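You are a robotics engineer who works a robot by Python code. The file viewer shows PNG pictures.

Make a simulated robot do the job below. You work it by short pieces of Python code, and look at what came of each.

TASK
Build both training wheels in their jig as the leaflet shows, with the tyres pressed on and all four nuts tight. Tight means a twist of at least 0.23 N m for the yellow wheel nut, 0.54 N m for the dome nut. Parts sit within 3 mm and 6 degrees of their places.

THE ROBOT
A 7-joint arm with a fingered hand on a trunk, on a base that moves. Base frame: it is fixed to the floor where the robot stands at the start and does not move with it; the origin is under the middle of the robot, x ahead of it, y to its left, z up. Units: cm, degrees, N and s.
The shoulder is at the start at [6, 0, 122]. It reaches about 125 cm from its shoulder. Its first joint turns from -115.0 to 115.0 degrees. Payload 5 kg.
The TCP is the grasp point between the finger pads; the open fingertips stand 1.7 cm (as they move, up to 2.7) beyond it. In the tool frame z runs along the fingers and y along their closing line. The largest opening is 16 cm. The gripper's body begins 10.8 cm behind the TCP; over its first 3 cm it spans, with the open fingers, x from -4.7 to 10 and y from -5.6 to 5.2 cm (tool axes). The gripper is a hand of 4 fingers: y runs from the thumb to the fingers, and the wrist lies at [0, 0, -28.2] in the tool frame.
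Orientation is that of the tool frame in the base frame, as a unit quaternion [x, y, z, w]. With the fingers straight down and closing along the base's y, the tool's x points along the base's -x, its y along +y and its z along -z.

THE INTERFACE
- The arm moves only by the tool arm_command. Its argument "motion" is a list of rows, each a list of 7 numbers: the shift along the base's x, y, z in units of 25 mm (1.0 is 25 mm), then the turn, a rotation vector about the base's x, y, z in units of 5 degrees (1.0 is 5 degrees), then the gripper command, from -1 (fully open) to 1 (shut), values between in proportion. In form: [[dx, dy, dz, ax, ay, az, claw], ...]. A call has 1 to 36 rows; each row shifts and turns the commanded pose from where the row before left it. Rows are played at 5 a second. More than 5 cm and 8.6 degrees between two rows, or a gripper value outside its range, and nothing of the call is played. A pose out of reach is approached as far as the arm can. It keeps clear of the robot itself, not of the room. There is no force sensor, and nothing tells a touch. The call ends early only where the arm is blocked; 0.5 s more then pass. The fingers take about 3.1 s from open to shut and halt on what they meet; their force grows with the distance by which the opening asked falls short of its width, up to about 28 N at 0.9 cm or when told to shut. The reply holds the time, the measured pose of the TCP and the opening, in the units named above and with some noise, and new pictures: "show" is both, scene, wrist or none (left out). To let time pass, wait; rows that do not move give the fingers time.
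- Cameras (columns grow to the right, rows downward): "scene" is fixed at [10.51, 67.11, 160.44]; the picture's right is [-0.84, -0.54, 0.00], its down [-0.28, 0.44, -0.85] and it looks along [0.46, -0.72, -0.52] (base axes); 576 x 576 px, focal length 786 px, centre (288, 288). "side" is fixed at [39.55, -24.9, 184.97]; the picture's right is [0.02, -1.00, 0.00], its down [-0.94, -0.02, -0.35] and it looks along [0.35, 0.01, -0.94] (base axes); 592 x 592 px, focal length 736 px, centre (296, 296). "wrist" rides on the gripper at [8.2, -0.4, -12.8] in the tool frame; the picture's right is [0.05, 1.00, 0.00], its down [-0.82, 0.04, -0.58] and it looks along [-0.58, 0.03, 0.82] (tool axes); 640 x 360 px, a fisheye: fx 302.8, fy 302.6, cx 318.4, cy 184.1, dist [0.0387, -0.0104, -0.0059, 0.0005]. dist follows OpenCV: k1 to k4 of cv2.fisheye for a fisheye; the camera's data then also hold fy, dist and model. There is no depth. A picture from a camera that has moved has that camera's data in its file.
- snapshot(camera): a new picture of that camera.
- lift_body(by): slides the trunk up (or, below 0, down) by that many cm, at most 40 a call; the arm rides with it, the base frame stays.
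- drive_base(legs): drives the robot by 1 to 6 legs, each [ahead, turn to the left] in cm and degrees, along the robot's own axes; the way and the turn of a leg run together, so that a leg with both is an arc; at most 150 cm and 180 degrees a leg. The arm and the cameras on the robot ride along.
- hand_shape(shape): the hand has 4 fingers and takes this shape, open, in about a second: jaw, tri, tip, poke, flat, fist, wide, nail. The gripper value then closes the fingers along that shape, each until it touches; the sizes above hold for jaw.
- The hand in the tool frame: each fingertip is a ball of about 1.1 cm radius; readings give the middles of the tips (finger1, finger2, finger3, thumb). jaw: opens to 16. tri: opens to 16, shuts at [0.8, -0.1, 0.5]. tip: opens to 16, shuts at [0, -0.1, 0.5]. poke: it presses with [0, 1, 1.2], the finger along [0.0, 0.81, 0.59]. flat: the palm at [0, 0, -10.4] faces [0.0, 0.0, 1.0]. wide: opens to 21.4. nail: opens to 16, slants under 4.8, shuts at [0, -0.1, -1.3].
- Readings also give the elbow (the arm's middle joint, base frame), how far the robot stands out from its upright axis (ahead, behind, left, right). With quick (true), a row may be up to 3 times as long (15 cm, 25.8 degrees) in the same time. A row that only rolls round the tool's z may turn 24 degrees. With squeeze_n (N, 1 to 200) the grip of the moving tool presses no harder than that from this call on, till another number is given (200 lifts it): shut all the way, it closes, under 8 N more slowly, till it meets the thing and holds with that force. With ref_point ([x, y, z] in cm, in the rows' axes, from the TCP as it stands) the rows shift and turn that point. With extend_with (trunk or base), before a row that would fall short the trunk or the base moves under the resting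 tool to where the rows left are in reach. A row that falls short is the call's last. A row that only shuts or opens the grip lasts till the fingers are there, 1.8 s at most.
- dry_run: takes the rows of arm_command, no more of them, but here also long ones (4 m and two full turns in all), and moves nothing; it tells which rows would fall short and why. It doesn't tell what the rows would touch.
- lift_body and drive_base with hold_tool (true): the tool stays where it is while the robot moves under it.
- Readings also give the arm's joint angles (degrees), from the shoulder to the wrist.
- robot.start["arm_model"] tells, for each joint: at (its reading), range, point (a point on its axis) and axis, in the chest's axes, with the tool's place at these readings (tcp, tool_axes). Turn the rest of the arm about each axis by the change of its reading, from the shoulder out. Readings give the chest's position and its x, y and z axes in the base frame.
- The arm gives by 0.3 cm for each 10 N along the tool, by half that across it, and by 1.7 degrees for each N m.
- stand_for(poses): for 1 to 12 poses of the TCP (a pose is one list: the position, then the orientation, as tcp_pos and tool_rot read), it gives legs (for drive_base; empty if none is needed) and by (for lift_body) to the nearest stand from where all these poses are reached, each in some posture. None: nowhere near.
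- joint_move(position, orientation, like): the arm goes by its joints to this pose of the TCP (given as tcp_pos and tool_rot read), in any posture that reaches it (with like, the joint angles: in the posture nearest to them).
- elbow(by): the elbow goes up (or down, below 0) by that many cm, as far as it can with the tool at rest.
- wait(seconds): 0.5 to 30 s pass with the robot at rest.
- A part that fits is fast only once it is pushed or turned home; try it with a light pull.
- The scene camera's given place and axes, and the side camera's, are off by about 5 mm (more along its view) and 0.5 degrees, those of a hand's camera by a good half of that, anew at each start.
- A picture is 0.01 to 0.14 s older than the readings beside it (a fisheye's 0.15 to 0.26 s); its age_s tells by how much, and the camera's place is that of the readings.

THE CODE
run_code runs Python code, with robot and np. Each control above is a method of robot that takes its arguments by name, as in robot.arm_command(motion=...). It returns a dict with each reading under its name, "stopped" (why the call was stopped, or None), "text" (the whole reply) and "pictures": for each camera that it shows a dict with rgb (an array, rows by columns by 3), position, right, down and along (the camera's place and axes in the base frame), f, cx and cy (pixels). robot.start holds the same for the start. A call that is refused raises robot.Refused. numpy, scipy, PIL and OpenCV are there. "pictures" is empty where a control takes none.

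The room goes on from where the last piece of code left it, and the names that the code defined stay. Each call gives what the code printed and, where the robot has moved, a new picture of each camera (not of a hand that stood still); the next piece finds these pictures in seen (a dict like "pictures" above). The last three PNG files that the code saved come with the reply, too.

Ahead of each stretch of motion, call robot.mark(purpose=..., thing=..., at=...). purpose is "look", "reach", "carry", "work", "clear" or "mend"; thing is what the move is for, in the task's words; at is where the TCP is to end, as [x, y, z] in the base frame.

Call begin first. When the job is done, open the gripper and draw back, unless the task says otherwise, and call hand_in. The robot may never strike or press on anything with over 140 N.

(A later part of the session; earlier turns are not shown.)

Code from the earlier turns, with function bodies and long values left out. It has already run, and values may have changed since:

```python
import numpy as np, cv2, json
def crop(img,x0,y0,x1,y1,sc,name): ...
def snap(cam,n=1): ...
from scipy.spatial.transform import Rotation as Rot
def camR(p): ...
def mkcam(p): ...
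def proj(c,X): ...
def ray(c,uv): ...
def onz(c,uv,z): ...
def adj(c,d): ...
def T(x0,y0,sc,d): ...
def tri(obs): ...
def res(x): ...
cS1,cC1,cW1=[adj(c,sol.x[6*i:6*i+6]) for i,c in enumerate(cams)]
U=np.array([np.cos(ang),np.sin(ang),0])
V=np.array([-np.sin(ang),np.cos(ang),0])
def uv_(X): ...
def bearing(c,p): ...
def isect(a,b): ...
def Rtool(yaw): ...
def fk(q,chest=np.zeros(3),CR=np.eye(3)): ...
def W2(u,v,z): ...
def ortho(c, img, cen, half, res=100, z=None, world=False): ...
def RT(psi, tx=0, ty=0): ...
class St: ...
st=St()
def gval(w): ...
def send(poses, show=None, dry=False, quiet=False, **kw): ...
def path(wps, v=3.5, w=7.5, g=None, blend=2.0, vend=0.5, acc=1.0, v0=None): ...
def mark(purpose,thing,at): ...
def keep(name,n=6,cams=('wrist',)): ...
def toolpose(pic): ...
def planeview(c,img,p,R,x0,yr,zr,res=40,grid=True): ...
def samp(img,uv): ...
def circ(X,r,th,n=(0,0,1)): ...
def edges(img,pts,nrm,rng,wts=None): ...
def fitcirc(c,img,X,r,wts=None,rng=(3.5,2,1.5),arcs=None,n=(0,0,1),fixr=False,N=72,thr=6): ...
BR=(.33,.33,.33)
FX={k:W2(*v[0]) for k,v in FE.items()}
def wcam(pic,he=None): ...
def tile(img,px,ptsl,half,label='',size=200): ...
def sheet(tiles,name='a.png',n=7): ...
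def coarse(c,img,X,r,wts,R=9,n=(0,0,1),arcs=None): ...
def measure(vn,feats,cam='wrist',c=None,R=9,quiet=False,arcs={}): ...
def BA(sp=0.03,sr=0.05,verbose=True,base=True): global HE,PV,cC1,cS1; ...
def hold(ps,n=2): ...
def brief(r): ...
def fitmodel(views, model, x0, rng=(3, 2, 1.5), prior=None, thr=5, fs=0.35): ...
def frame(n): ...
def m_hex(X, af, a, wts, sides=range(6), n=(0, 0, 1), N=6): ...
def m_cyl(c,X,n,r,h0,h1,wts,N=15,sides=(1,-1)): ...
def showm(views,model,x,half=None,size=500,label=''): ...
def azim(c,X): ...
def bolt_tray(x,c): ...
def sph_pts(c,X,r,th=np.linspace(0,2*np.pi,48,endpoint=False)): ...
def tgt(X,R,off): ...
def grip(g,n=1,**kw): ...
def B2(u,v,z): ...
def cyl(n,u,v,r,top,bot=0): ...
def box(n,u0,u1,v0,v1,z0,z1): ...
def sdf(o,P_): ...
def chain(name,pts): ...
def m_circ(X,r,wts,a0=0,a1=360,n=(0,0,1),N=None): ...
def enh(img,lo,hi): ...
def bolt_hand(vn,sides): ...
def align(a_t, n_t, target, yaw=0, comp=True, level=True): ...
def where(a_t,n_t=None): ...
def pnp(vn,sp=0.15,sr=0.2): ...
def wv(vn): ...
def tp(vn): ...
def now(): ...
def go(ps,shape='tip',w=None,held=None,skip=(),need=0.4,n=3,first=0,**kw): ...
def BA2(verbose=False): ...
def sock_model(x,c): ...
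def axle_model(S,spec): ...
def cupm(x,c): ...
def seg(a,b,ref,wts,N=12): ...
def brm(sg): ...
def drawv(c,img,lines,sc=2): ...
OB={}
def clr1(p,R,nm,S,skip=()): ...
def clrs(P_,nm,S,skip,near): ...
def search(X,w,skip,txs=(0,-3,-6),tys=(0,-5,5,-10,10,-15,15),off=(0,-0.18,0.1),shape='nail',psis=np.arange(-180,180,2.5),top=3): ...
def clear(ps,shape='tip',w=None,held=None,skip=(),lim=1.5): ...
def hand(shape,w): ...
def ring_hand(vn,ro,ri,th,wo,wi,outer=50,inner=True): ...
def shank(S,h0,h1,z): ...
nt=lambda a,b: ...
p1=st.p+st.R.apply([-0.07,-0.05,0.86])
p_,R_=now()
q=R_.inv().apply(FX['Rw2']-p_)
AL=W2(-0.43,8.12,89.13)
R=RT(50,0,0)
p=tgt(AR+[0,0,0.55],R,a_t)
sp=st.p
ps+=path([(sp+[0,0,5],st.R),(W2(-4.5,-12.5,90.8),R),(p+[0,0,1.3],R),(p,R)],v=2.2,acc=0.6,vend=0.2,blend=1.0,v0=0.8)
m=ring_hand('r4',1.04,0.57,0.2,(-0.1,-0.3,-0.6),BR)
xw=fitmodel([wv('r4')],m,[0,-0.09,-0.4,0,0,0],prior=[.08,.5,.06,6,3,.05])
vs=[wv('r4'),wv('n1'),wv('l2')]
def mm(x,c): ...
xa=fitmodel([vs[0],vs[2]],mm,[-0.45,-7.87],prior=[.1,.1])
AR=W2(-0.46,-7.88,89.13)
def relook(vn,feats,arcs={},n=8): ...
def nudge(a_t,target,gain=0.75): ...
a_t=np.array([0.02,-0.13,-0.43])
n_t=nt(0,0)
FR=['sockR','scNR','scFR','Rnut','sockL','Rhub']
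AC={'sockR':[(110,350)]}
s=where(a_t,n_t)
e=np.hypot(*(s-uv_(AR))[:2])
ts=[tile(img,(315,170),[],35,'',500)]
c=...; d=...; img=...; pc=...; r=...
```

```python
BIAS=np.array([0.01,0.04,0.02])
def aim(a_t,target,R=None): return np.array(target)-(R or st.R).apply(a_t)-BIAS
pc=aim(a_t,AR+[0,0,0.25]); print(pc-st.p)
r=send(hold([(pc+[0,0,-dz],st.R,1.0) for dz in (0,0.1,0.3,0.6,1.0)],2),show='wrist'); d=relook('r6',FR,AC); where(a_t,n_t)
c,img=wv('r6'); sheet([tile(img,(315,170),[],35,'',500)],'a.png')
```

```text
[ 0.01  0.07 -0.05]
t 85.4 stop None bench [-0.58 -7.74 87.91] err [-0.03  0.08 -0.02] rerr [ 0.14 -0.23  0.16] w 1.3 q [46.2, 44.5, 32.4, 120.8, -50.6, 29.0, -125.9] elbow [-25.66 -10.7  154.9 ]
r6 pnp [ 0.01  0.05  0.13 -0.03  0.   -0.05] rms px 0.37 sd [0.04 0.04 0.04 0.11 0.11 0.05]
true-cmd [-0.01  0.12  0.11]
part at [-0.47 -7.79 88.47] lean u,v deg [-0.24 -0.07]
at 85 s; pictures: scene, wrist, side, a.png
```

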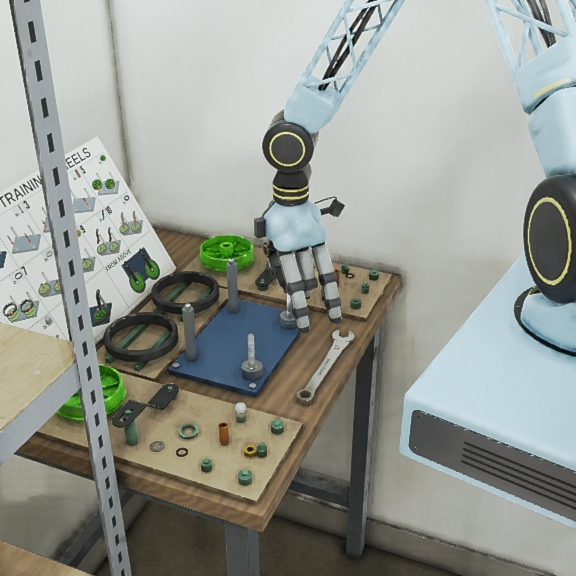

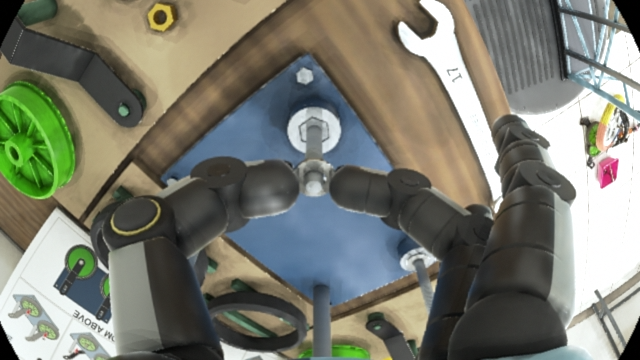

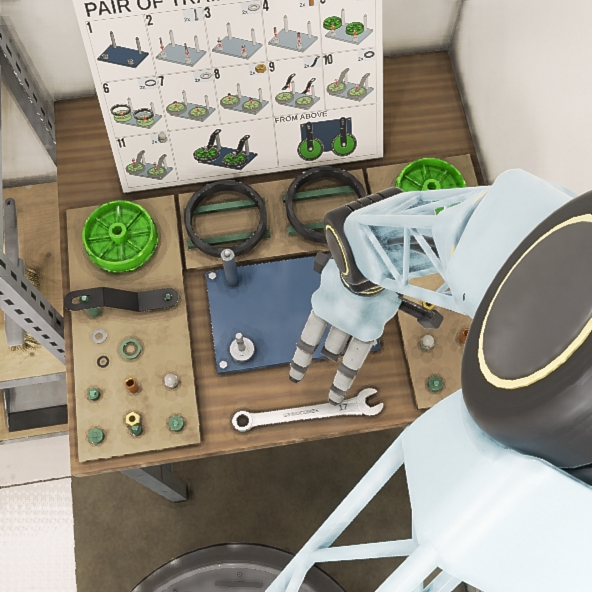

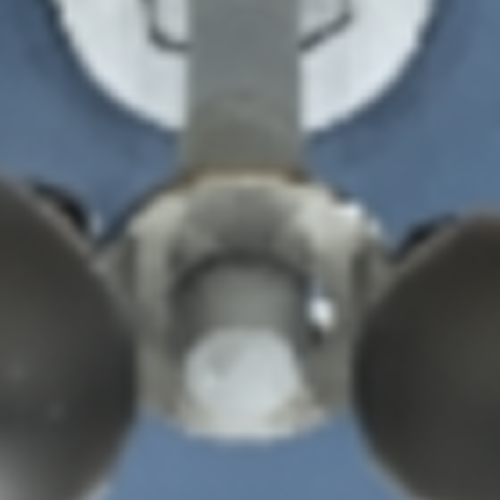

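```python
p1=st.p-V*0.04
ps=path([(p1+[0,0,-0.5],st.R),(p1+[0,0,-4.72],st.R)],v=1.0,acc=0.4,vend=0.25,blend=0)
r=go(ps,'nail',w=1.3,skip=('axleR','sockR'),n=1)
mark('clear','washer (right)',st.p+[0,0,7])
r=grip(gval(2.8),2); d=keep('r7',8)
crop(d['wrist']['rgb'],240,120,400,260,4,'a.png')
for s_ in 'RL':
    X=FX[s_+'sl']-[0,0,0.65]; print(s_)
    search(X,1.4,('sleeve'+s_,),txs=(0,-3),tys=(0,),off=(0,-0.15,-1.25),top=5)
    search(X,3.0,('sleeve'+s_,),txs=(-3,),tys=(0,),off=(0,-0.15,-1.25),top=5)
    search(X,3.0,('sleeve'+s_,),txs=(-3,),tys=(0,),off=(0,-0.15,0.5),top=5,shape='tip')
    search(FX['sock'+s_]+[0,0,2.6],1.4,('axle'+s_,'sock'+s_),txs=(-3,),tys=(0,),off=(0,-0.15,-1.25),top=3)
```

```text
7 rows [((0.56, 'idle', 6), 'wrench')]
t 87.2 stop None bench [-0.45 -7.84 83.12] err [ 0.1   0.04 -0.09] rerr [ 0.05 -0.18  0.14] w 1.16 q [42.4, 48.7, 27.3, 119.7, -54.8, 24.8, -122.2] elbow [-22.05 -11.03 152.22]
t 89.1 stop None bench [-0.46 -7.86 83.12] err [ 0.1   0.02 -0.09] rerr [ 0.04 -0.17  0.15] w 2.84 q [42.4, 48.7, 27.3, 119.7, -54.9, 24.8, -122.2] elbow [-22.05 -11.03 152.22]
R
  tx 0 [(0.67, 47.5, 0, ('trayR', 'idle')), (0.57, -37.5, 0, ('jig', 'idle')), (0.5, 105.0, 0, ('wall', 'cam')), (0.37, 75.0, 0, ('wall', 'cam')), (0.26, 22.5, 0, ('domeR', 'f2'))]
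  tx -3 [(1.19, 47.5, 0, ('trayR', 'idle')), (0.93, -37.5, 0, ('brLoR', 'idle')), (0.66, 105.0, 0, ('wall', 'cam')), (0.39, 25.0, 0, ('pegAR', 'idle')), (0.37, 70.0, 0, ('wall', 'cam'))]
  tx -3 [(1.86, 47.5, 0, ('wall', 'cam')), (1.33, -37.5, 0, ('domeR', 'f2')), (1.33, 115.0, 0, ('wall', 'cam')), (1.03, -60.0, 0, ('brLoR', 'idle')), (1.03, -57.5, 0, ('brLoR', 'idle'))]
  tx -3 [(1.86, 45.0, 0, ('domeR', 'f2')), (1.64, -40.0, 0, ('domeR', 'f2')), (1.18, 115.0, 0, ('wall', 'idle')), (-1.19, -107.5, 0, ('brHiR', 'idle')), (-1.19, -105.0, 0, ('brHiR', 'idle'))]
  tx -3 [(2.42, -137.5, 0, ('brEndR', 'idle')), (2.4, 40.0, 0, ('wrench', 'idle')), (2.4, 42.5, 0, ('wrench', 'idle'))]
L
  tx 0 [(0.98, 90.0, 0, ('pegBL', 'f2')), (0.67, 47.5, 0, ('trayL', 'idle')), (0.67, 132.5, 0, ('trayL', 'idle')), (0.59, -142.5, 0, ('jig', 'idle')), (0.59, -32.5, 0, ('trayL', 'idle'))]
  tx -3 [(1.25, 97.5, 0, ('pegBL', 'f2')), (1.24, 82.5, 0, ('Lnut', 'f2')), (1.19, 47.5, 0, ('trayL', 'idle')), (1.19, 132.5, 0, ('trayL', 'idle')), (0.96, -145.0, 0, ('jig', 'idle'))]
  tx -3 [(1.81, 132.5, 0, ('Lblk', 'thumb')), (1.57, 45.0, 0, ('Lnut', 'f2')), (1.37, -142.5, 0, ('domeL', 'f2')), (1.04, -130.0, 0, ('brLoL', 'idle')), (1.04, -127.5, 0, ('brLoL', 'idle'))]
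  tx -3 [(1.93, 132.5, 0, ('Lnut', 'f2')), (1.67, 42.5, 0, ('domeL', 'thumb')), (1.56, -142.5, 0, ('domeL', 'f2')), (0.94, -30.0, 0, ('shelf', 'idle')), (-1.19, -75.0, 0, ('brHiL', 'idle'))]
  tx -3 [(2.41, -42.5, 0, ('brEndL', 'idle')), (2.4, 67.5, 0, ('wrench', 'idle')), (2.4, 70.0, 0, ('wrench', 'idle'))]
at 89 s; pictures: scene, wrist, side, a.png
```

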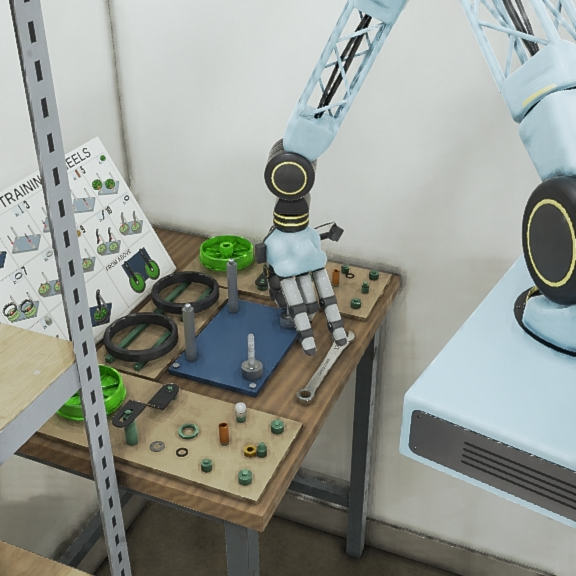

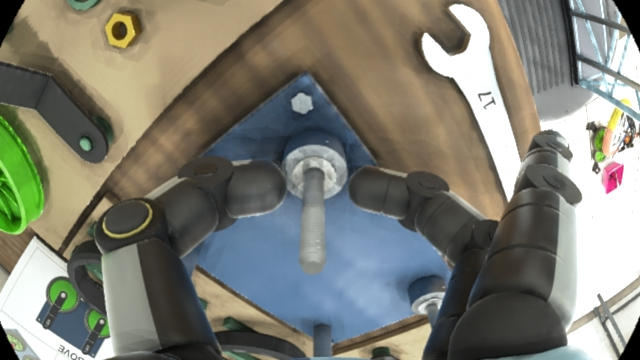

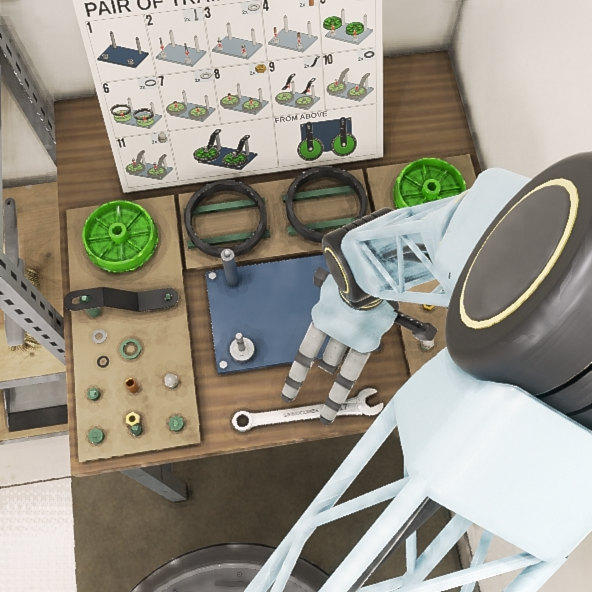

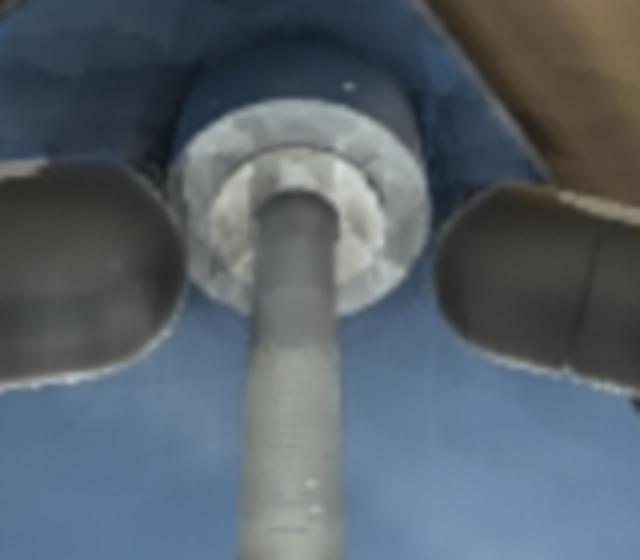

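```python
R=RT(47.5,-3,0); SP=np.array([0,-0.12,-1.25]); X=FX['Rsl']-[0,0,0.75]; p=aim(SP,X,R)
ps=path([(st.p+[0,0,7.4],st.R),(W2(-2,-16,91),R),(p+[0,0,5.5],R),(p,R)],v=3.5,acc=0.9,vend=0.25,blend=1.5)
mark('reach','sleeve (right)',p)
r=go(ps,'nail',skip=('sleeveR',),need=0.3)
d=relook('s1',['Rblk','Rw1','Rnut','scNR','Rhub','scFR'],n=12)
def tube(vn,L,ro=0.7,ri=0.52,h=(1.3,2.6),tool=True):
    p,R=tp(vn)
    def m(x,c):
        C=p+R.apply(x[:3]); n=R.apply(nt(x[3],x[4])); az=azim(c,C); Bt=C-n*x[5]
        OR=(-0.2,0.5,0.6)
        return [m_circ(C,ri,(0.7,0.3,0),az-180,az+180,n,N=36),m_circ(C,ro,OR,az+130,az+230,n,N=14),m_cyl(c,C,n,ro,-x[5]+0.15,-h[0],OR,10),m_circ(Bt,ro,OR,az-55,az+55,n,N=16)]
    return m
p_,R_=now(); q=R_.inv().apply(FX['Rsl']-p_); print(q)
m=tube('s1',3.1); xs_=fitmodel([wv('s1')],m,list(q)+[0,3,3.1],prior=[.2,.2,.05,1,1,.3])
c,img=wv('s1'); sheet([tile(img,(315,180),[],45,'',600),tile(img,(315,180),[proj(c,q[0]) for q in m(xs_,c)],45,'',600)],'a.png')
```

```text
12 rows [((0.46, 'f2', 0), 'sockR'), ((0.85, 'f2', 0), 'axleR')]
t 92.3 stop None bench [ -3.67 -23.75  82.36] err [-0.08  0.11 -0.04] rerr [ 0.05 -0.14  0.31] w 2.84 q [58.0, 55.3, 31.5, 106.4, -48.0, 35.9, -143.8] elbow [-29.98 -19.51 147.49]
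s1 pnp [-0.1   0.01  0.02 -0.   -0.06 -0.11] rms px 0.16 sd [0.04 0.03 0.06 0.14 0.13 0.06]
true-cmd [-0.15  0.11 -0.02]
[-0.03 -0.26 -2.05]
fit n 75 mad 0.24 inl 0.77 x [-0.177, -0.241, -1.877, 1.208, 3.066, 3.353] sd [0.073, 0.009, 0.095, 1.211, 0.295, 0.138]
at 92 s; pictures: scene, wrist, side, a.png
```

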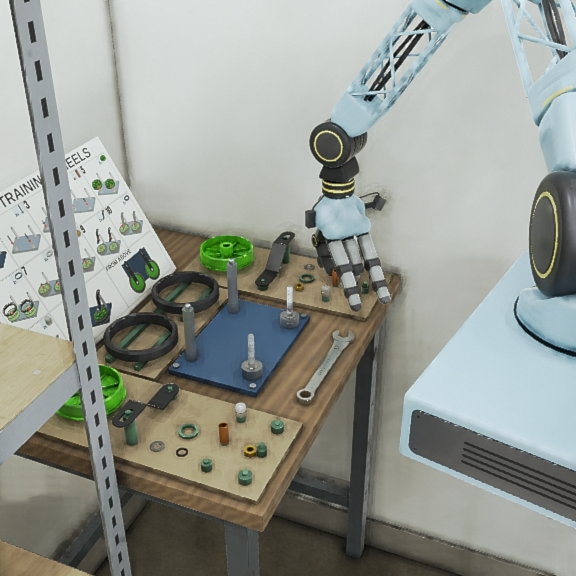

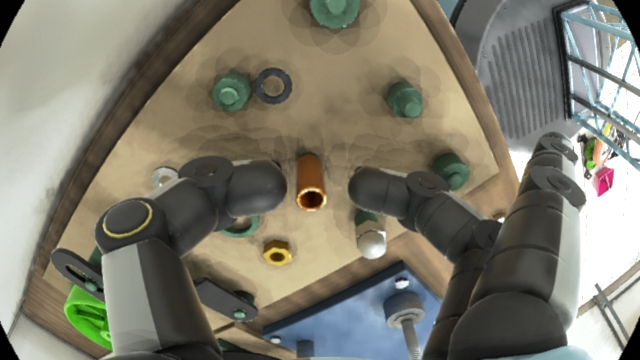

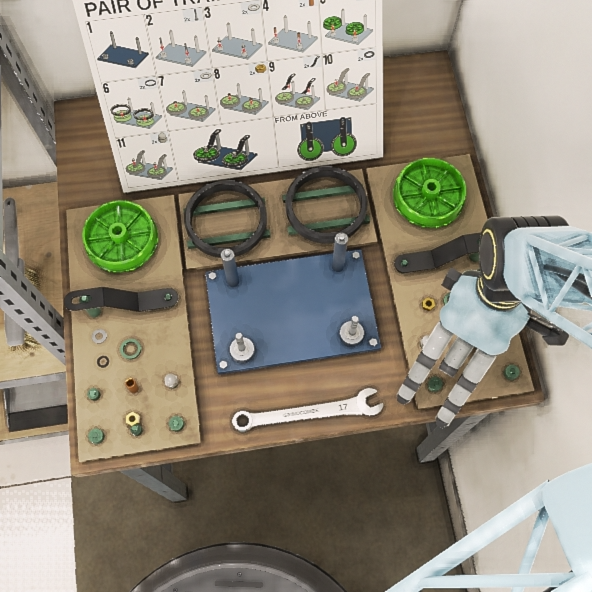

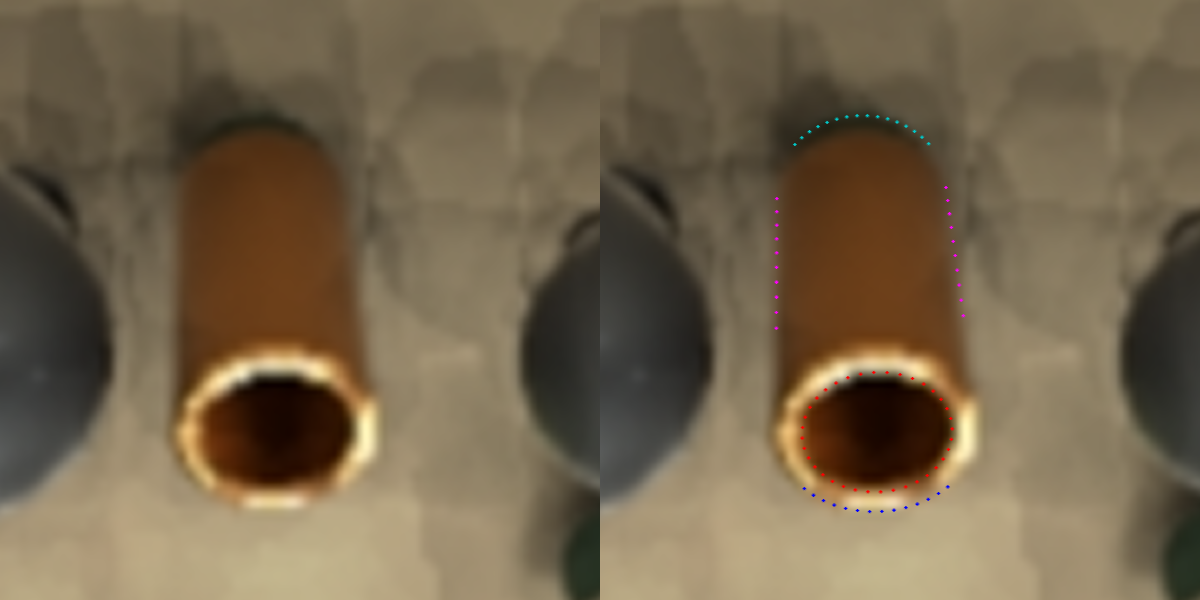

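```python
def tube(vn,ro=0.685,ri=0.52,h=1.3,far=True):
    p,R=tp(vn)
    def m(x,c):
        C=p+R.apply(x[:3]); n=R.apply(nt(x[3],x[4])); az=azim(c,C); Bt=C-n*x[5]
        OR=(-0.8,1,0.2)
        return [m_circ(C,ri,(0.7,0.3,0),az-180,az+180,n,N=36),m_cyl(c,C,n,ro,-x[5]+0.1,-h,OR,10),m_circ(Bt,ro,OR,az-55,az+55,n,N=16)]
    return m
m=tube('s1'); xs_=fitmodel([wv('s1')],m,list(q)+[0,3,3.1],prior=[.2,.2,.01,.2,.5,.3]); LS=xs_[5]
r=send([(st.p+st.R.apply([-0.04,-0.1,0]),st.R,gval(2.4))],quiet=True)
r=grip(1.0,2,squeeze_n=7); assert 0.8<r['width']<1.5
d=keep('s2',8); ts=[tile(d['wrist']['rgb'],(315,180),[],45,'',450)]
R=RT(47.5,-3,0); a_t=np.array([0,-0.12,-2.0])-nt(0,3)*LS; p=aim(a_t,AR+[0,0,0.6],R)
mark('carry','sleeve (right)',p-[0,0,6.3])
sp=st.p; ps=[(sp+[0,0,dz],st.R,1.0) for dz in (0.3,0.9,1.7)]; st.p=ps[-1][0]
ps+=path([(sp+[0,0,5.5],st.R),(W2(-1.5,-14,p[2]+1.2),R),(p+[0,0,1.0],R),(p,R)],v=2.6,acc=0.6,vend=0.2,blend=1.0,v0=0.8); st.p=sp
heldsl=np.array([[0,-0.2,0.4,0.7],[0,-0.2,-0.5,0.7]])
r=go(ps,'nail',w=1.2,held=heldsl,skip=('sleeveR',),need=0.2)
d=relook('s3',FR,{'sockR':[(110,350)]},n=16)
m=tube('s3',h=2.2); x3=fitmodel([wv('s3')],m,[0,-0.12,-2.0,0,3,LS],prior=[.07,.3,.05,6,6,.005])
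n_t=nt(x3[3],x3[4]); a_t=x3[:3]-n_t*LS; where(a_t,n_t)
c,img=wv('s3'); ts+=[tile(img,(315,170),[],45,'',450),tile(img,(315,170),[proj(c,q[0]) for q in m(x3,c)]+[proj(c,circ(AR,0.41,np.linspace(0,6.28,40)))],45,'',450)]; sheet(ts,'a.png')
```

```text
fit n 71 mad 0.26 inl 0.87 x [-0.046, -0.246, -2.045, 0.009, 3.227, 2.932] sd [0.013, 0.007, 0.014, 0.261, 0.277, 0.033]
t 94.6 stop None bench [ -3.65 -23.81  82.32] err [-0.16  0.08 -0.08] rerr [ 0.06 -0.13  0.32] w 0.92 q [58.0, 55.4, 31.5, 106.3, -48.0, 36.0, -143.8] elbow [-29.95 -19.79 147.32]
14 rows [((0.44, 'held', 13), 'axleR'), ((0.92, 'idle', 0), 'trayR'), ((1.26, 'idle', 0), 'pegAR'), ((1.5, 'idle', 0), 'table')]
t 98.1 stop None bench [-0.6  -7.54 90.56] err [ 0.01  0.23 -0.09] rerr [ 0.05 -0.08  0.21] w 0.87 q [49.1, 43.8, 36.3, 119.0, -44.5, 34.9, -129.5] elbow [-26.92 -11.   155.72]
s3 pnp [ 0.02 -0.09  0.17 -0.11 -0.07  0.08] rms px 0.09 sd [0.04 0.07 0.05 0.16 0.13 0.07]
true-cmd [0.03 0.13 0.06]
fit n 62 mad 0.22 inl 0.84 x [-0.313, -0.066, -1.816, -1.925, 4.723, 2.933] sd [0.078, 0.009, 0.105, 0.557, 0.237, 0.007]
part at [-0.26 -7.65 89.6 ] lean u,v deg [-0.13  2.67]
at 98 s; pictures: scene, wrist, side, a.png
```

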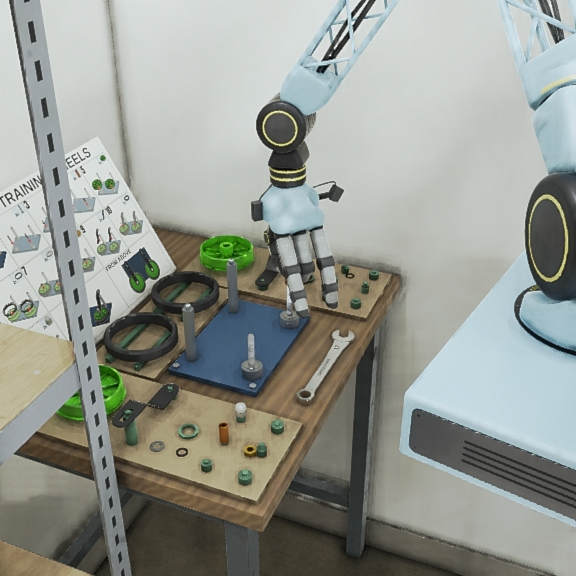

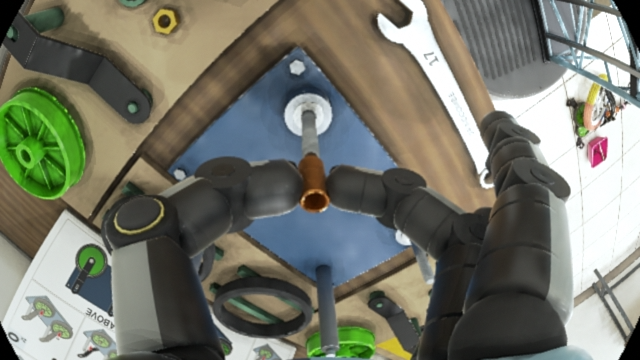

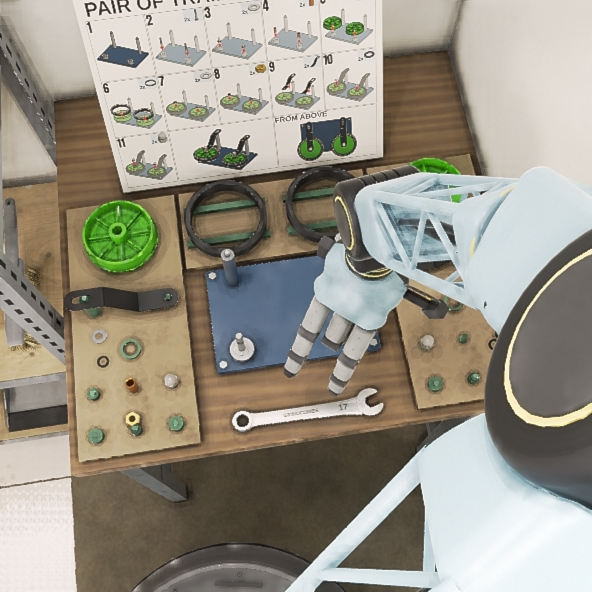

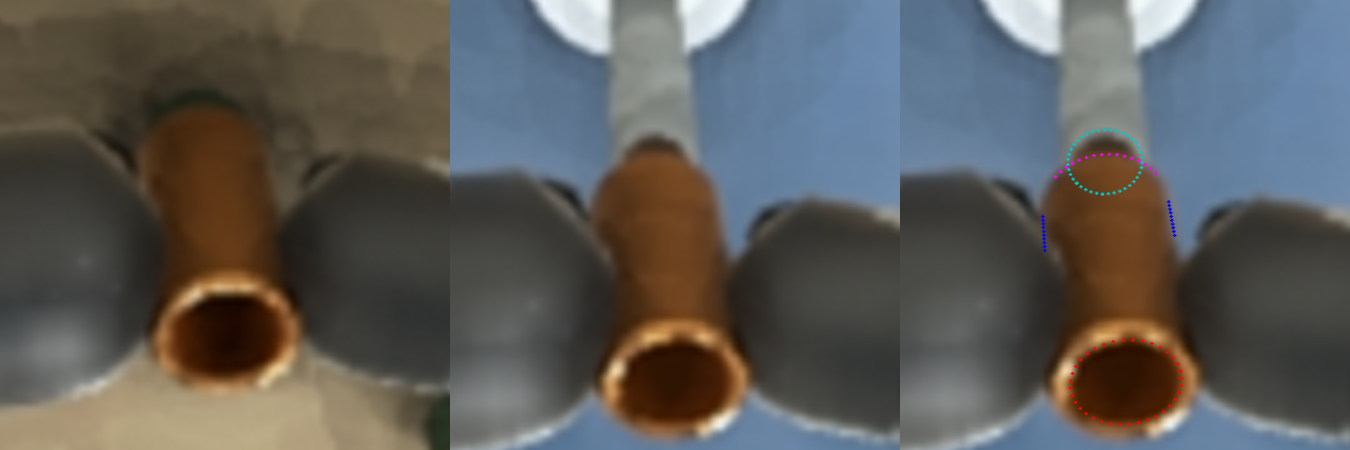

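```python
def tube(vn,h=1.3):
    p,R=tp(vn)
    def m(x,c):
        C=p+R.apply(x[:3]); n=R.apply(nt(x[3],x[4])); az=azim(c,C); Bt=C-n*x[5]
        OR=(-0.8,1,0.2); ro=x[7]
        return [m_circ(C,x[6],(0.7,0.3,0),az-180,az+180,n,N=36),m_cyl(c,C,n,ro,-x[5]+0.1,-h,OR,10),m_circ(Bt,ro,OR,az-55,az+55,n,N=16),m_circ(C,x[8],(-0.8,0,0.5),az+115,az+245,n,N=16)]
    return m
x1=fitmodel([wv('s1')],tube('s1',2.2),list(xs_)+[0.52,0.68,0.7],prior=[.2,.2,.01,.2,.5,.3,.1,.1,.1],rng=(2,1.5)); LS=x1[5]
for z in (-2.05,-2.17,-2.3):
    for vn in ('s2','s3'):
        x3=fitmodel([wv(vn)],tube(vn,2.2),[-0.05,-0.07,z,0,4.5,LS,0.52,0.68,0.7],prior=[.3,.3,.003,6,6,.003,.1,.1,.1],rng=(2,1.5))
crop(snap('scene',8)['rgb'],260,250,330,335,8,'a.png')
```

```text
fit n 85 mad 0.16 inl 0.91 x [-0.048, -0.245, -2.045, -0.092, 3.226, 2.963, 0.525, 0.668, 0.669] sd [0.014, 0.007, 0.013, 0.343, 0.192, 0.039, 0.007, 0.006, 0.01]
fit n 83 mad 0.21 inl 0.93 x [-0.175, -0.058, -2.05, -1.577, 5.007, 2.963, 0.527, 0.641, 0.702] sd [0.008, 0.007, 0.004, 0.393, 0.221, 0.004, 0.006, 0.008, 0.013]
fit n 79 mad 0.14 inl 0.89 x [-0.14, -0.077, -2.05, -1.753, 4.364, 2.962, 0.519, 0.655, 0.698] sd [0.011, 0.006, 0.004, 0.438, 0.179, 0.004, 0.007, 0.006, 0.011]
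fit n 83 mad 0.20 inl 0.93 x [-0.08, -0.061, -2.17, -1.13, 4.947, 2.963, 0.52, 0.635, 0.69] sd [0.008, 0.007, 0.004, 0.383, 0.215, 0.004, 0.006, 0.007, 0.012]
fit n 80 mad 0.14 inl 0.85 x [-0.048, -0.082, -2.17, -1.37, 4.291, 2.962, 0.515, 0.649, 0.685] sd [0.01, 0.006, 0.004, 0.432, 0.178, 0.004, 0.007, 0.006, 0.01]
fit n 83 mad 0.19 inl 0.93 x [0.024, -0.066, -2.3, -0.645, 4.878, 2.963, 0.512, 0.629, 0.678] sd [0.008, 0.006, 0.004, 0.367, 0.207, 0.004, 0.005, 0.007, 0.011]
fit n 80 mad 0.17 inl 0.84 x [0.056, -0.085, -2.3, -0.743, 4.255, 2.962, 0.506, 0.643, 0.674] sd [0.011, 0.006, 0.004, 0.451, 0.184, 0.004, 0.008, 0.007, 0.01]
at 98 s; pictures: a.png
```

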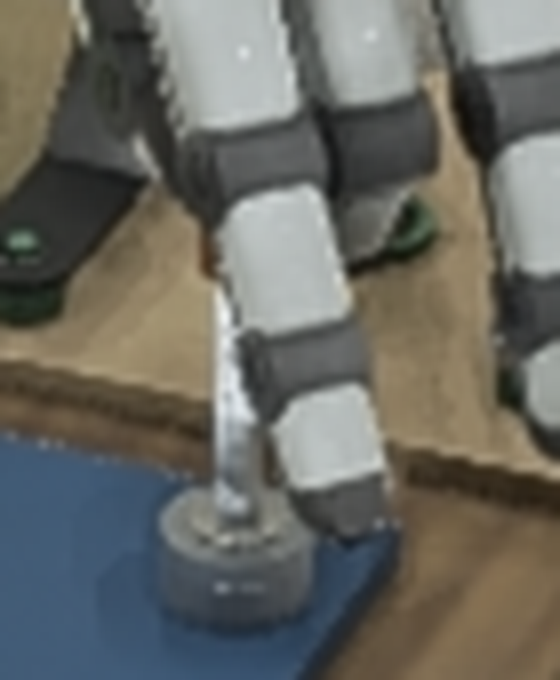

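```python
n_t=nt(-1.4,4.3); a_t=np.array([-0.06,-0.08,-2.15])-n_t*LS; s=where(a_t,n_t)
print('scene px of sleeve left edge, bottom',proj(cC1,W2(*s)-0.66*cC1['R'][:,0]),'bolt left',proj(cC1,AR-0.485*cC1['R'][:,0]))
def upright(n_t,R=None):
    R=R or st.R; n=R.apply(n_t); ax=np.cross(n,[0,0,1]); return Rot.from_rotvec(ax/(np.linalg.norm(ax)+1e-12)*np.arccos(np.clip(n[2],-1,1)))*R
Rc=upright(n_t); pc=aim(a_t,AR+[0,0,0.15],Rc)
r=send(hold([(pc+[0,0,0.3],Rc,1.0),(pc+[0,0,0.1],Rc,1.0),(pc,Rc,1.0)],3),show='wrist')
d=relook('s4',FR,{'sockR':[(110,350)]}); s=where(a_t,n_t); e=np.hypot(*(s-uv_(AR))[:2]); print(e)
c,img=wv('s4'); ts=[tile(img,(315,170),[],45,'',450)]
if e<0.12:
    pc=st.p+(AR-W2(*s))*[0.4,0.4,0]
    r=send(hold([(pc+[0,0,-dz],st.R,1.0) for dz in (0.1,0.25,0.45,0.75,1.1)],2),show='wrist'); d=relook('s5',FR,AC); where(a_t,n_t)
    x5=fitmodel([wv('s5')],tube('s5',2.2),[-0.05,-0.07,-2.15,-1.4,4.3,LS,0.52,0.65,0.69],prior=[.3,.3,.003,6,6,.003,.02,.02,.02],rng=(2,1.5))
    c,img=wv('s5'); ts.append(tile(img,(315,170),[],45,'',450))
sheet(ts,'a.png')
```

```text
part at [-0.41 -7.83 89.9 ] lean u,v deg [-0.17  2.  ]
scene px of sleeve left edge, bottom [285.59 283.01] bolt left [287.  286.7]
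t 99.4 stop None bench [-0.61 -7.73 90.01] err [ 0.05  0.04 -0.07] rerr [0.17 0.17 0.12] w 0.87 q [50.9, 45.3, 37.5, 118.1, -43.1, 35.6, -131.7] elbow [-27.45 -12.59 154.84]
s4 pnp [-0.05  0.04  0.17 -0.02 -0.14  0.01] rms px 0.11 sd [0.05 0.06 0.05 0.14 0.13 0.07]
true-cmd [0.02 0.07 0.1 ]
part at [-0.44 -7.85 89.36] lean u,v deg [ 0.01 -0.15]
0.03213919168891752
t 100.9 stop None bench [-0.63 -7.73 89.04] err [0.03 0.04 0.06] rerr [0.25 0.06 0.06] w 0.87 q [50.2, 46.2, 36.5, 118.0, -43.9, 34.8, -131.1] elbow [-26.9  -12.74 154.05]
s5 pnp [-0.01  0.03 -0.02 -0.17 -0.01 -0.07] rms px 0.32 sd [0.04 0.09 0.04 0.22 0.11 0.07]
true-cmd [0.03 0.03 0.01]
part at [-0.45 -7.9  88.17] lean u,v deg [ 0.03 -0.09]
fit n 87 mad 0.14 inl 0.95 x [-0.088, -0.079, -2.15, -2.096, 4.248, 2.963, 0.526, 0.654, 0.683] sd [0.009, 0.007, 0.004, 0.32, 0.199, 0.004, 0.006, 0.007, 0.009]
at 101 s; pictures: scene, wrist, side, a.png
```

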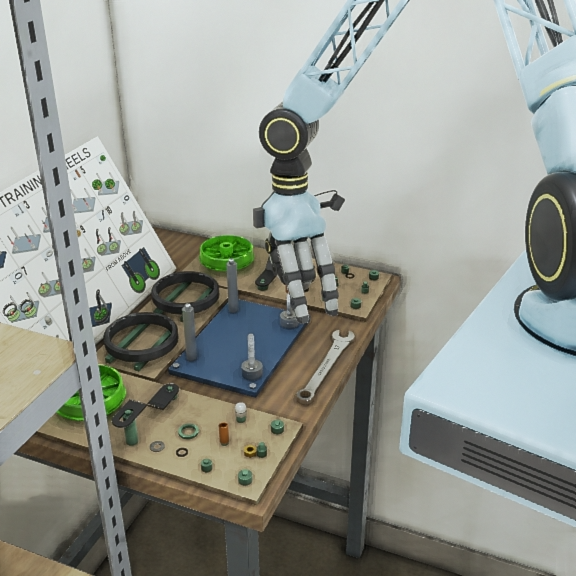

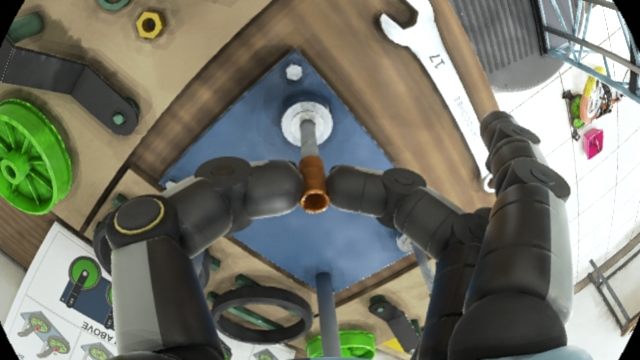

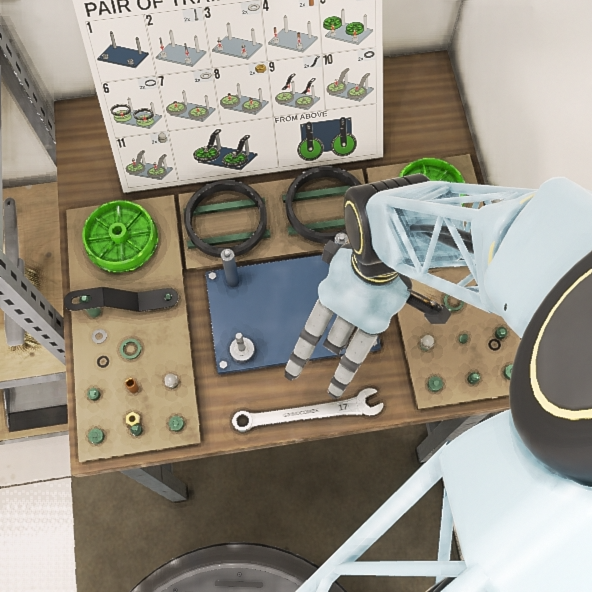

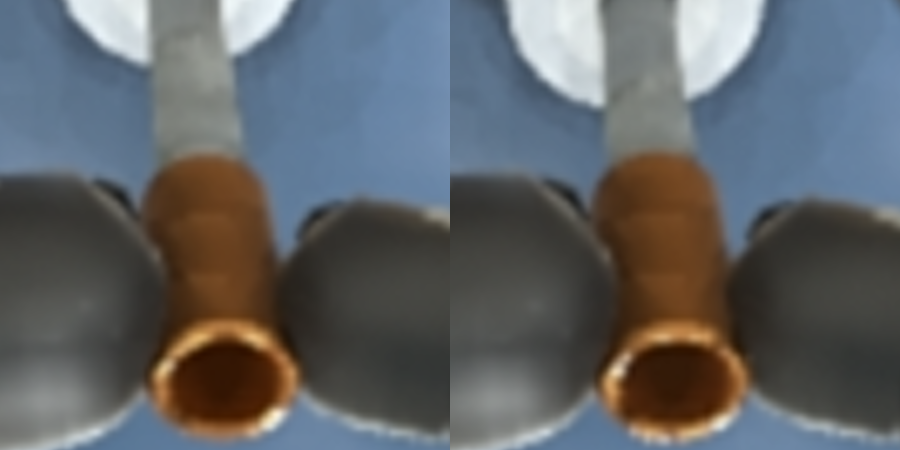

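```python
ps=path([(st.p+[0,0,-4.8],st.R)],v=1.0,acc=0.4,vend=0.2,blend=0)
r=go(ps,'nail',w=1.2,skip=('axleR','sockR'),n=2); d=keep('s6',4); ts=[tile(d['wrist']['rgb'],(315,190),[],55,'',450)]
mark('clear','sleeve (right)',st.p+[0,0,6])
r=grip(gval(2.8),1); d=keep('s7',4); ts.append(tile(d['wrist']['rgb'],(315,190),[],55,'',450))
del OB['sleeveR']; cyl('slvR',-0.45,-7.87,0.68,86.35)
R=RT(48,-3,0); X=FX['Lsl']+U*0.1-V*0.1-[0,0,0.75]; p=aim(np.array([0,-0.1,-1.25]),X,R)
ps=path([(st.p+[0,0,6.8],st.R),(W2(-3.5,8,92),R),(p+[0,0,7],R),(p,R)],v=4.2,acc=0.9,vend=0.25,blend=1.6)
mark('reach','sleeve (left)',p)
r=go(ps,'nail',skip=('sleeveL','slvR'),need=0.3)
d=relook('s8',['Lblk','Lw1','Lnut','scNL','Lhub','scFL','sockL'],n=12)
p_,R_=now(); q=R_.inv().apply(FX['Lsl']-p_); print(q)
m=tube('s8',1.5); x8=fitmodel([wv('s8')],m,list(q)+[0,3,LS,0.525,0.668,0.67],prior=[.3,.3,.02,3,3,.003,.02,.02,.02])
c,img=wv('s8'); ts.append(tile(img,(315,180),[proj(c,q[0]) for q in m(x8,c)],45,'',450)); sheet(ts,'a.png')
```

```text
7 rows []
t 102.8 stop None bench [-0.75 -7.72 84.21] err [-0.09  0.04  0.03] rerr [0.14 0.07 0.22] w 0.86 q [47.0, 50.3, 32.2, 117.1, -47.6, 30.7, -128.4] elbow [-23.88 -13.75 151.1 ]
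t 104.5 stop None bench [-0.65 -7.79 84.04] err [ 0.02 -0.01 -0.14] rerr [0.11 0.03 0.14] w 2.73 q [47.0, 50.4, 32.1, 117.1, -47.6, 30.7, -128.3] elbow [-24.04 -13.5  151.06]
15 rows [((0.89, 'f2', 0), 'axleR'), ((1.28, 'thumb', 0), 'sockR'), ((1.44, 'f2', 14), 'Lnut')]
t 108.3 stop None bench [-3.51 24.13 82.53] err [-0.   -0.1   0.12] rerr [0.07 0.11 0.23] w 2.73 q [2.7, 44.5, 19.6, 131.7, -56.0, 14.0, -81.5] elbow [-10.62  12.25 154.83]
s8 pnp [ 0.06  0.07  0.01  0.    0.   -0.15] rms px 0.15 sd [0.05 0.04 0.05 0.1  0.16 0.09]
true-cmd [ 0.08 -0.04  0.13]
[-0.04  0.17 -1.88]
fit n 72 mad 0.20 inl 0.82 x [0.01, -0.03, -1.878, -1.707, 0.753, 2.963, 0.511, 0.632, 0.642] sd [0.023, 0.007, 0.027, 0.429, 0.276, 0.004, 0.006, 0.009, 0.016]
at 108 s; pictures: scene, wrist, side, a.png
```

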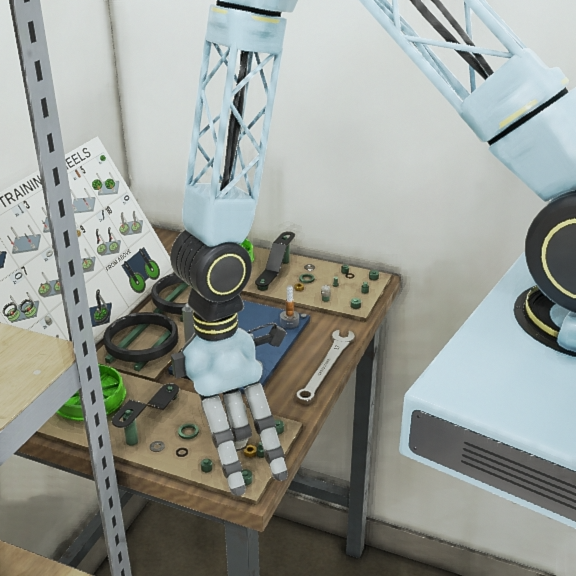

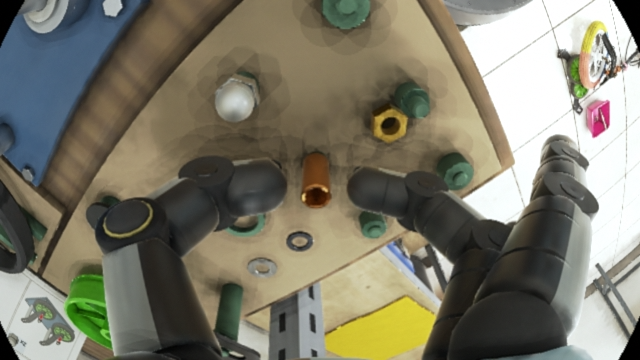

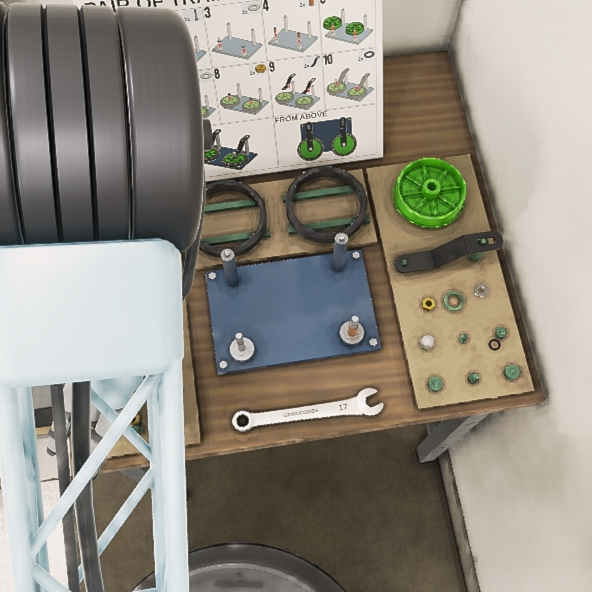

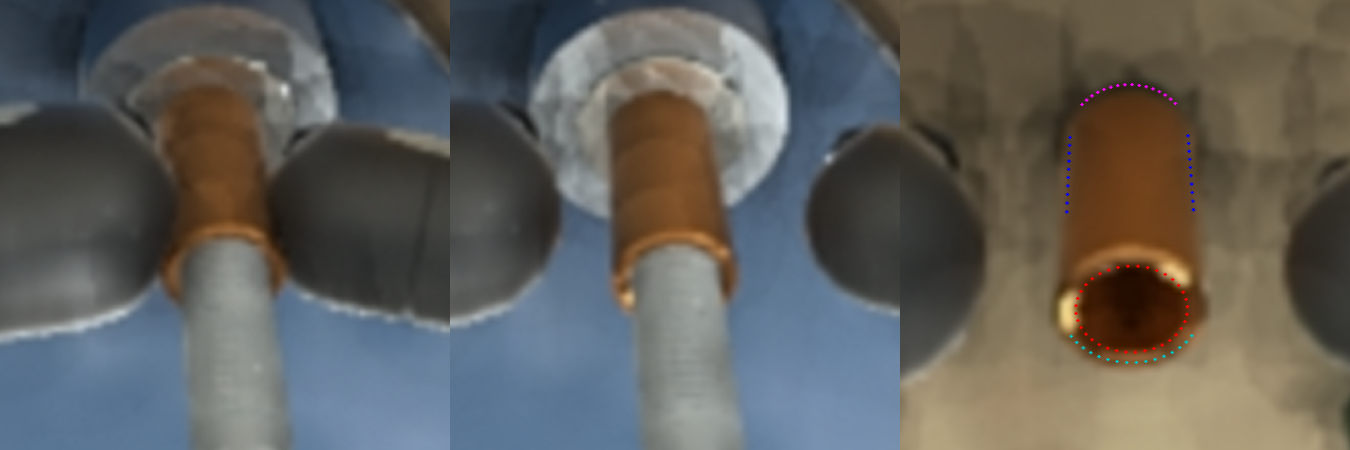

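```python
r=send([(st.p+[0,0,-0.08],st.R,gval(2.4))],quiet=True)
r=grip(1.0,2,squeeze_n=7); assert 0.7<r['width']<1.5
n_t=nt(-1.4,4.3); a_t=np.array([-0.03,-0.07,-2.1])-n_t*LS
R=upright(n_t,RT(58)); p=aim(a_t,AL+[0,0,0.5],R)
mark('carry','sleeve (left)',p-[0,0,6.2])
def lift(dzs,wps,**kw):
    sp=st.p; ps=[(sp+[0,0,dz],st.R,st.g) for dz in dzs]; st.p=ps[-1][0]
    try: ps+=path(wps,v0=dzs[-1]-dzs[-2],**kw)
    finally: st.p=sp
    return ps
ps=lift((0.3,0.9,1.7),[(st.p+[0,0,5.5],st.R),(W2(-1.6,14,p[2]+1.2),R),(p+[0,0,1.0],R),(p,R)],v=2.6,acc=0.6,vend=0.2,blend=1.0)
r=go(ps,'nail',w=1.2,held=heldsl,skip=('sleeveL',),need=0.2)
FL=['sockL','scNL','scFL','Lnut','Lblk','ring','scFR','Lhub']; ACL={'sockL':[(130,360)]}
d=relook('s9',FL,ACL,n=16)
m=tube('s9',2.2); x3=fitmodel([wv('s9')],m,[-0.03,-0.07,-2.08,-1.4,4.3,LS,0.52,0.65,0.69],prior=[.3,.3,.003,6,6,.003,.02,.02,.02])
n_t=nt(x3[3],x3[4]); a_t=x3[:3]-n_t*LS; where(a_t,n_t)
vs=[wv('s9'),wv('n7')]
def mm(x,c): return shank(FX['sockL'],3.0,5.0,89.13)(x,c)
xa=fitmodel(vs[:1],mm,[-0.43,8.12],prior=[.1,.1])
c,img=wv('s9'); sheet([tile(img,(315,170),[],45,'',450),tile(img,(315,170),[proj(c,q[0]) for q in m(x3,c)]+[proj(c,circ(AL,0.41,np.linspace(0,6.28,40)))],45,'',450)],'a.png')
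```

```text
t 110.7 stop None bench [-3.54 24.18 82.49] err [-0.04 -0.05  0.16] rerr [0.04 0.1  0.23] w 0.96 q [2.5, 44.5, 19.4, 131.8, -56.1, 13.9, -81.4] elbow [-10.78  12.14 154.67]
14 rows [((0.27, 'held', 13), 'axleL'), ((0.85, 'idle', 0), 'trayL'), ((1.18, 'idle', 0), 'pegCL'), ((1.43, 'idle', 0), 'table')]
t 114.3 stop None bench [-0.58  8.41 90.49] err [0.02 0.2  0.01] rerr [-0.17 -0.1  -0.01] w 0.98 q [37.1, 41.6, 38.8, 127.0, -47.0, 31.1, -120.4] elbow [-21.77  -4.74 157.4 ]
s9 pnp [ 0.06 -0.1   0.09  0.03  0.06 -0.1 ] rms px 0.11 sd [0.05 0.03 0.03 0.07 0.11 0.04]
true-cmd [0.07 0.1  0.1 ]
fit n 71 mad 0.13 inl 0.94 x [0.019, -0.068, -2.08, -1.151, 3.155, 2.963, 0.502, 0.628, 0.679] sd [0.008, 0.007, 0.004, 0.387, 0.198, 0.004, 0.005, 0.006, 0.037]
part at [-0.43  8.17 89.69] lean u,v deg [ 0.82 -0.68]
fit n 27 mad 0.21 inl 0.89 x [-0.423, 8.11] sd [0.046, 0.099]
at 114 s; pictures: scene, wrist, side, a.png
```

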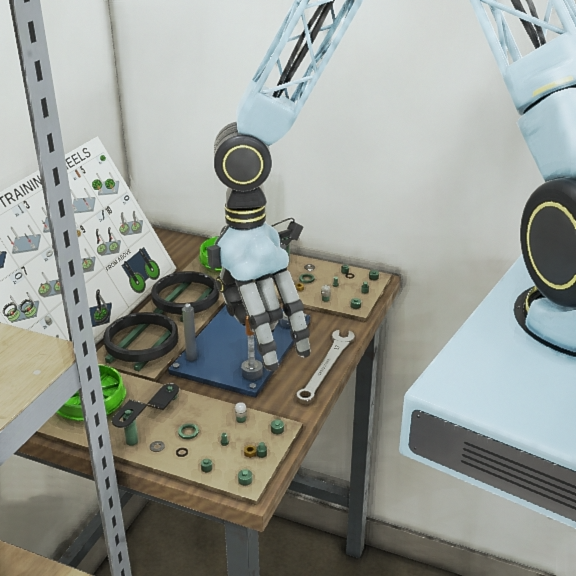

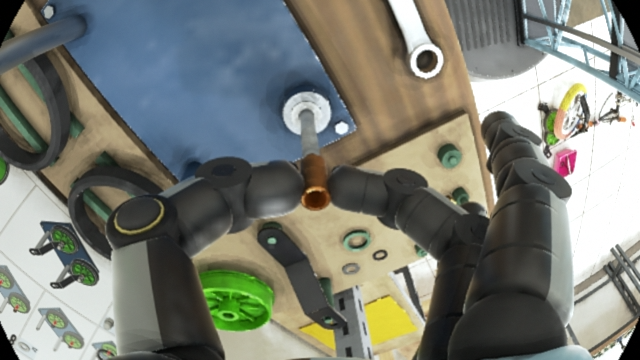

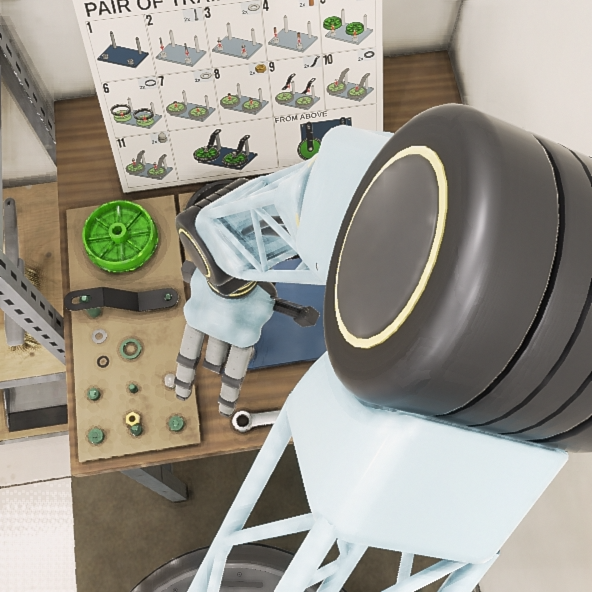

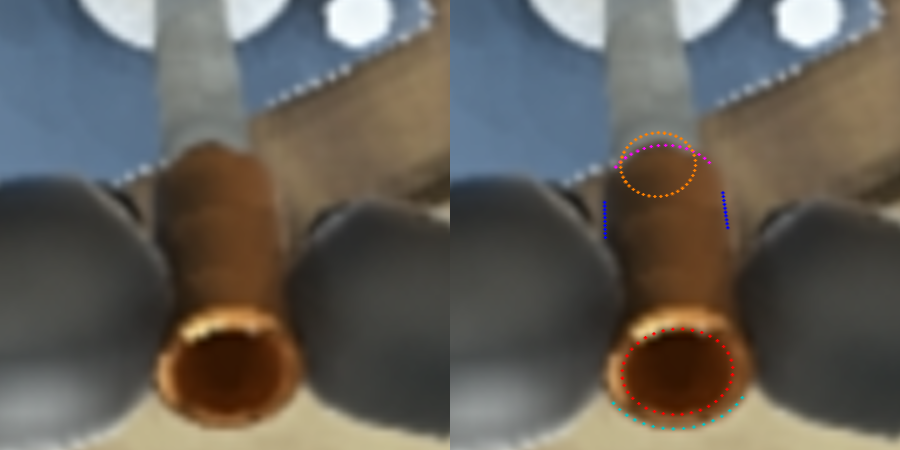

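```python
Rc=upright(n_t); pc=aim(a_t,AL+[0,0,0.2],Rc); print(pc-st.p)
r=send(hold([(pc+[0,0,-dz],Rc,1.0) for dz in (0,0.15,0.3,0.5,0.8,1.2)],2),show='wrist'); d=relook('s10',FL,ACL); where(a_t,n_t)
x5=fitmodel([wv('s10')],tube('s10',2.2),x3,prior=[.3,.3,.003,6,6,.003,.02,.02,.02],rng=(3,2,1.5))
ts=[tile(d['wrist']['rgb'],(315,180),[],55,'',450)]
if np.abs(x5-x3)[:2].max()<0.1 and abs(x5[3]-x3[3])<3:
    r=go(path([(st.p+[0,0,-4.76],st.R)],v=1.0,acc=0.4,vend=0.2,blend=0),'nail',w=1.2,skip=('axleL','sockL'),n=1)
    mark('clear','sleeve (left)',st.p+[0,0,6])
    r=grip(gval(2.8),1); d=keep('s11',4); ts.append(tile(d['wrist']['rgb'],(315,190),[],55,'',450))
    del OB['sleeveL']; cyl('slvL',-0.44,8.13,0.68,86.35)
sheet(ts,'a.png')
```

```text
[ 0.06  0.02 -0.28]
t 116.1 stop None bench [-0.63  8.17 88.91] err [-0.05 -0.07 -0.09] rerr [-0.12 -0.12 -0.13] w 0.98 q [34.6, 42.1, 35.8, 127.6, -50.0, 28.2, -117.5] elbow [-20.82  -4.29 156.55]
s10 pnp [-0.01  0.07  0.18  0.12 -0.01  0.05] rms px 0.09 sd [0.04 0.03 0.03 0.06 0.09 0.05]
true-cmd [-0.06  0.02  0.1 ]
part at [-0.5   8.11 88.21] lean u,v deg [-0.13  0.02]
fit n 72 mad 0.12 inl 0.94 x [0.003, -0.088, -2.08, -0.541, 1.876, 2.963, 0.506, 0.664, 0.726] sd [0.009, 0.007, 0.004, 0.298, 0.204, 0.004, 0.006, 0.006, 0.025]
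7 rows []
t 117.7 stop None bench [-0.62  8.22 84.33] err [-0.04 -0.02  0.09] rerr [-0.1  -0.15 -0.04] w 1.02 q [29.9, 46.3, 29.8, 126.6, -55.2, 23.7, -113.1] elbow [-17.05  -3.9  153.6 ]
t 119.4 stop None bench [-0.52  8.25 84.21] err [ 0.05  0.03 -0.03] rerr [ 0.07 -0.2  -0.11] w 2.91 q [29.8, 46.4, 29.7, 126.6, -55.2, 23.6, -113.1] elbow [-16.99  -3.87 153.73]
at 119 s; pictures: scene, wrist, side, a.png
```

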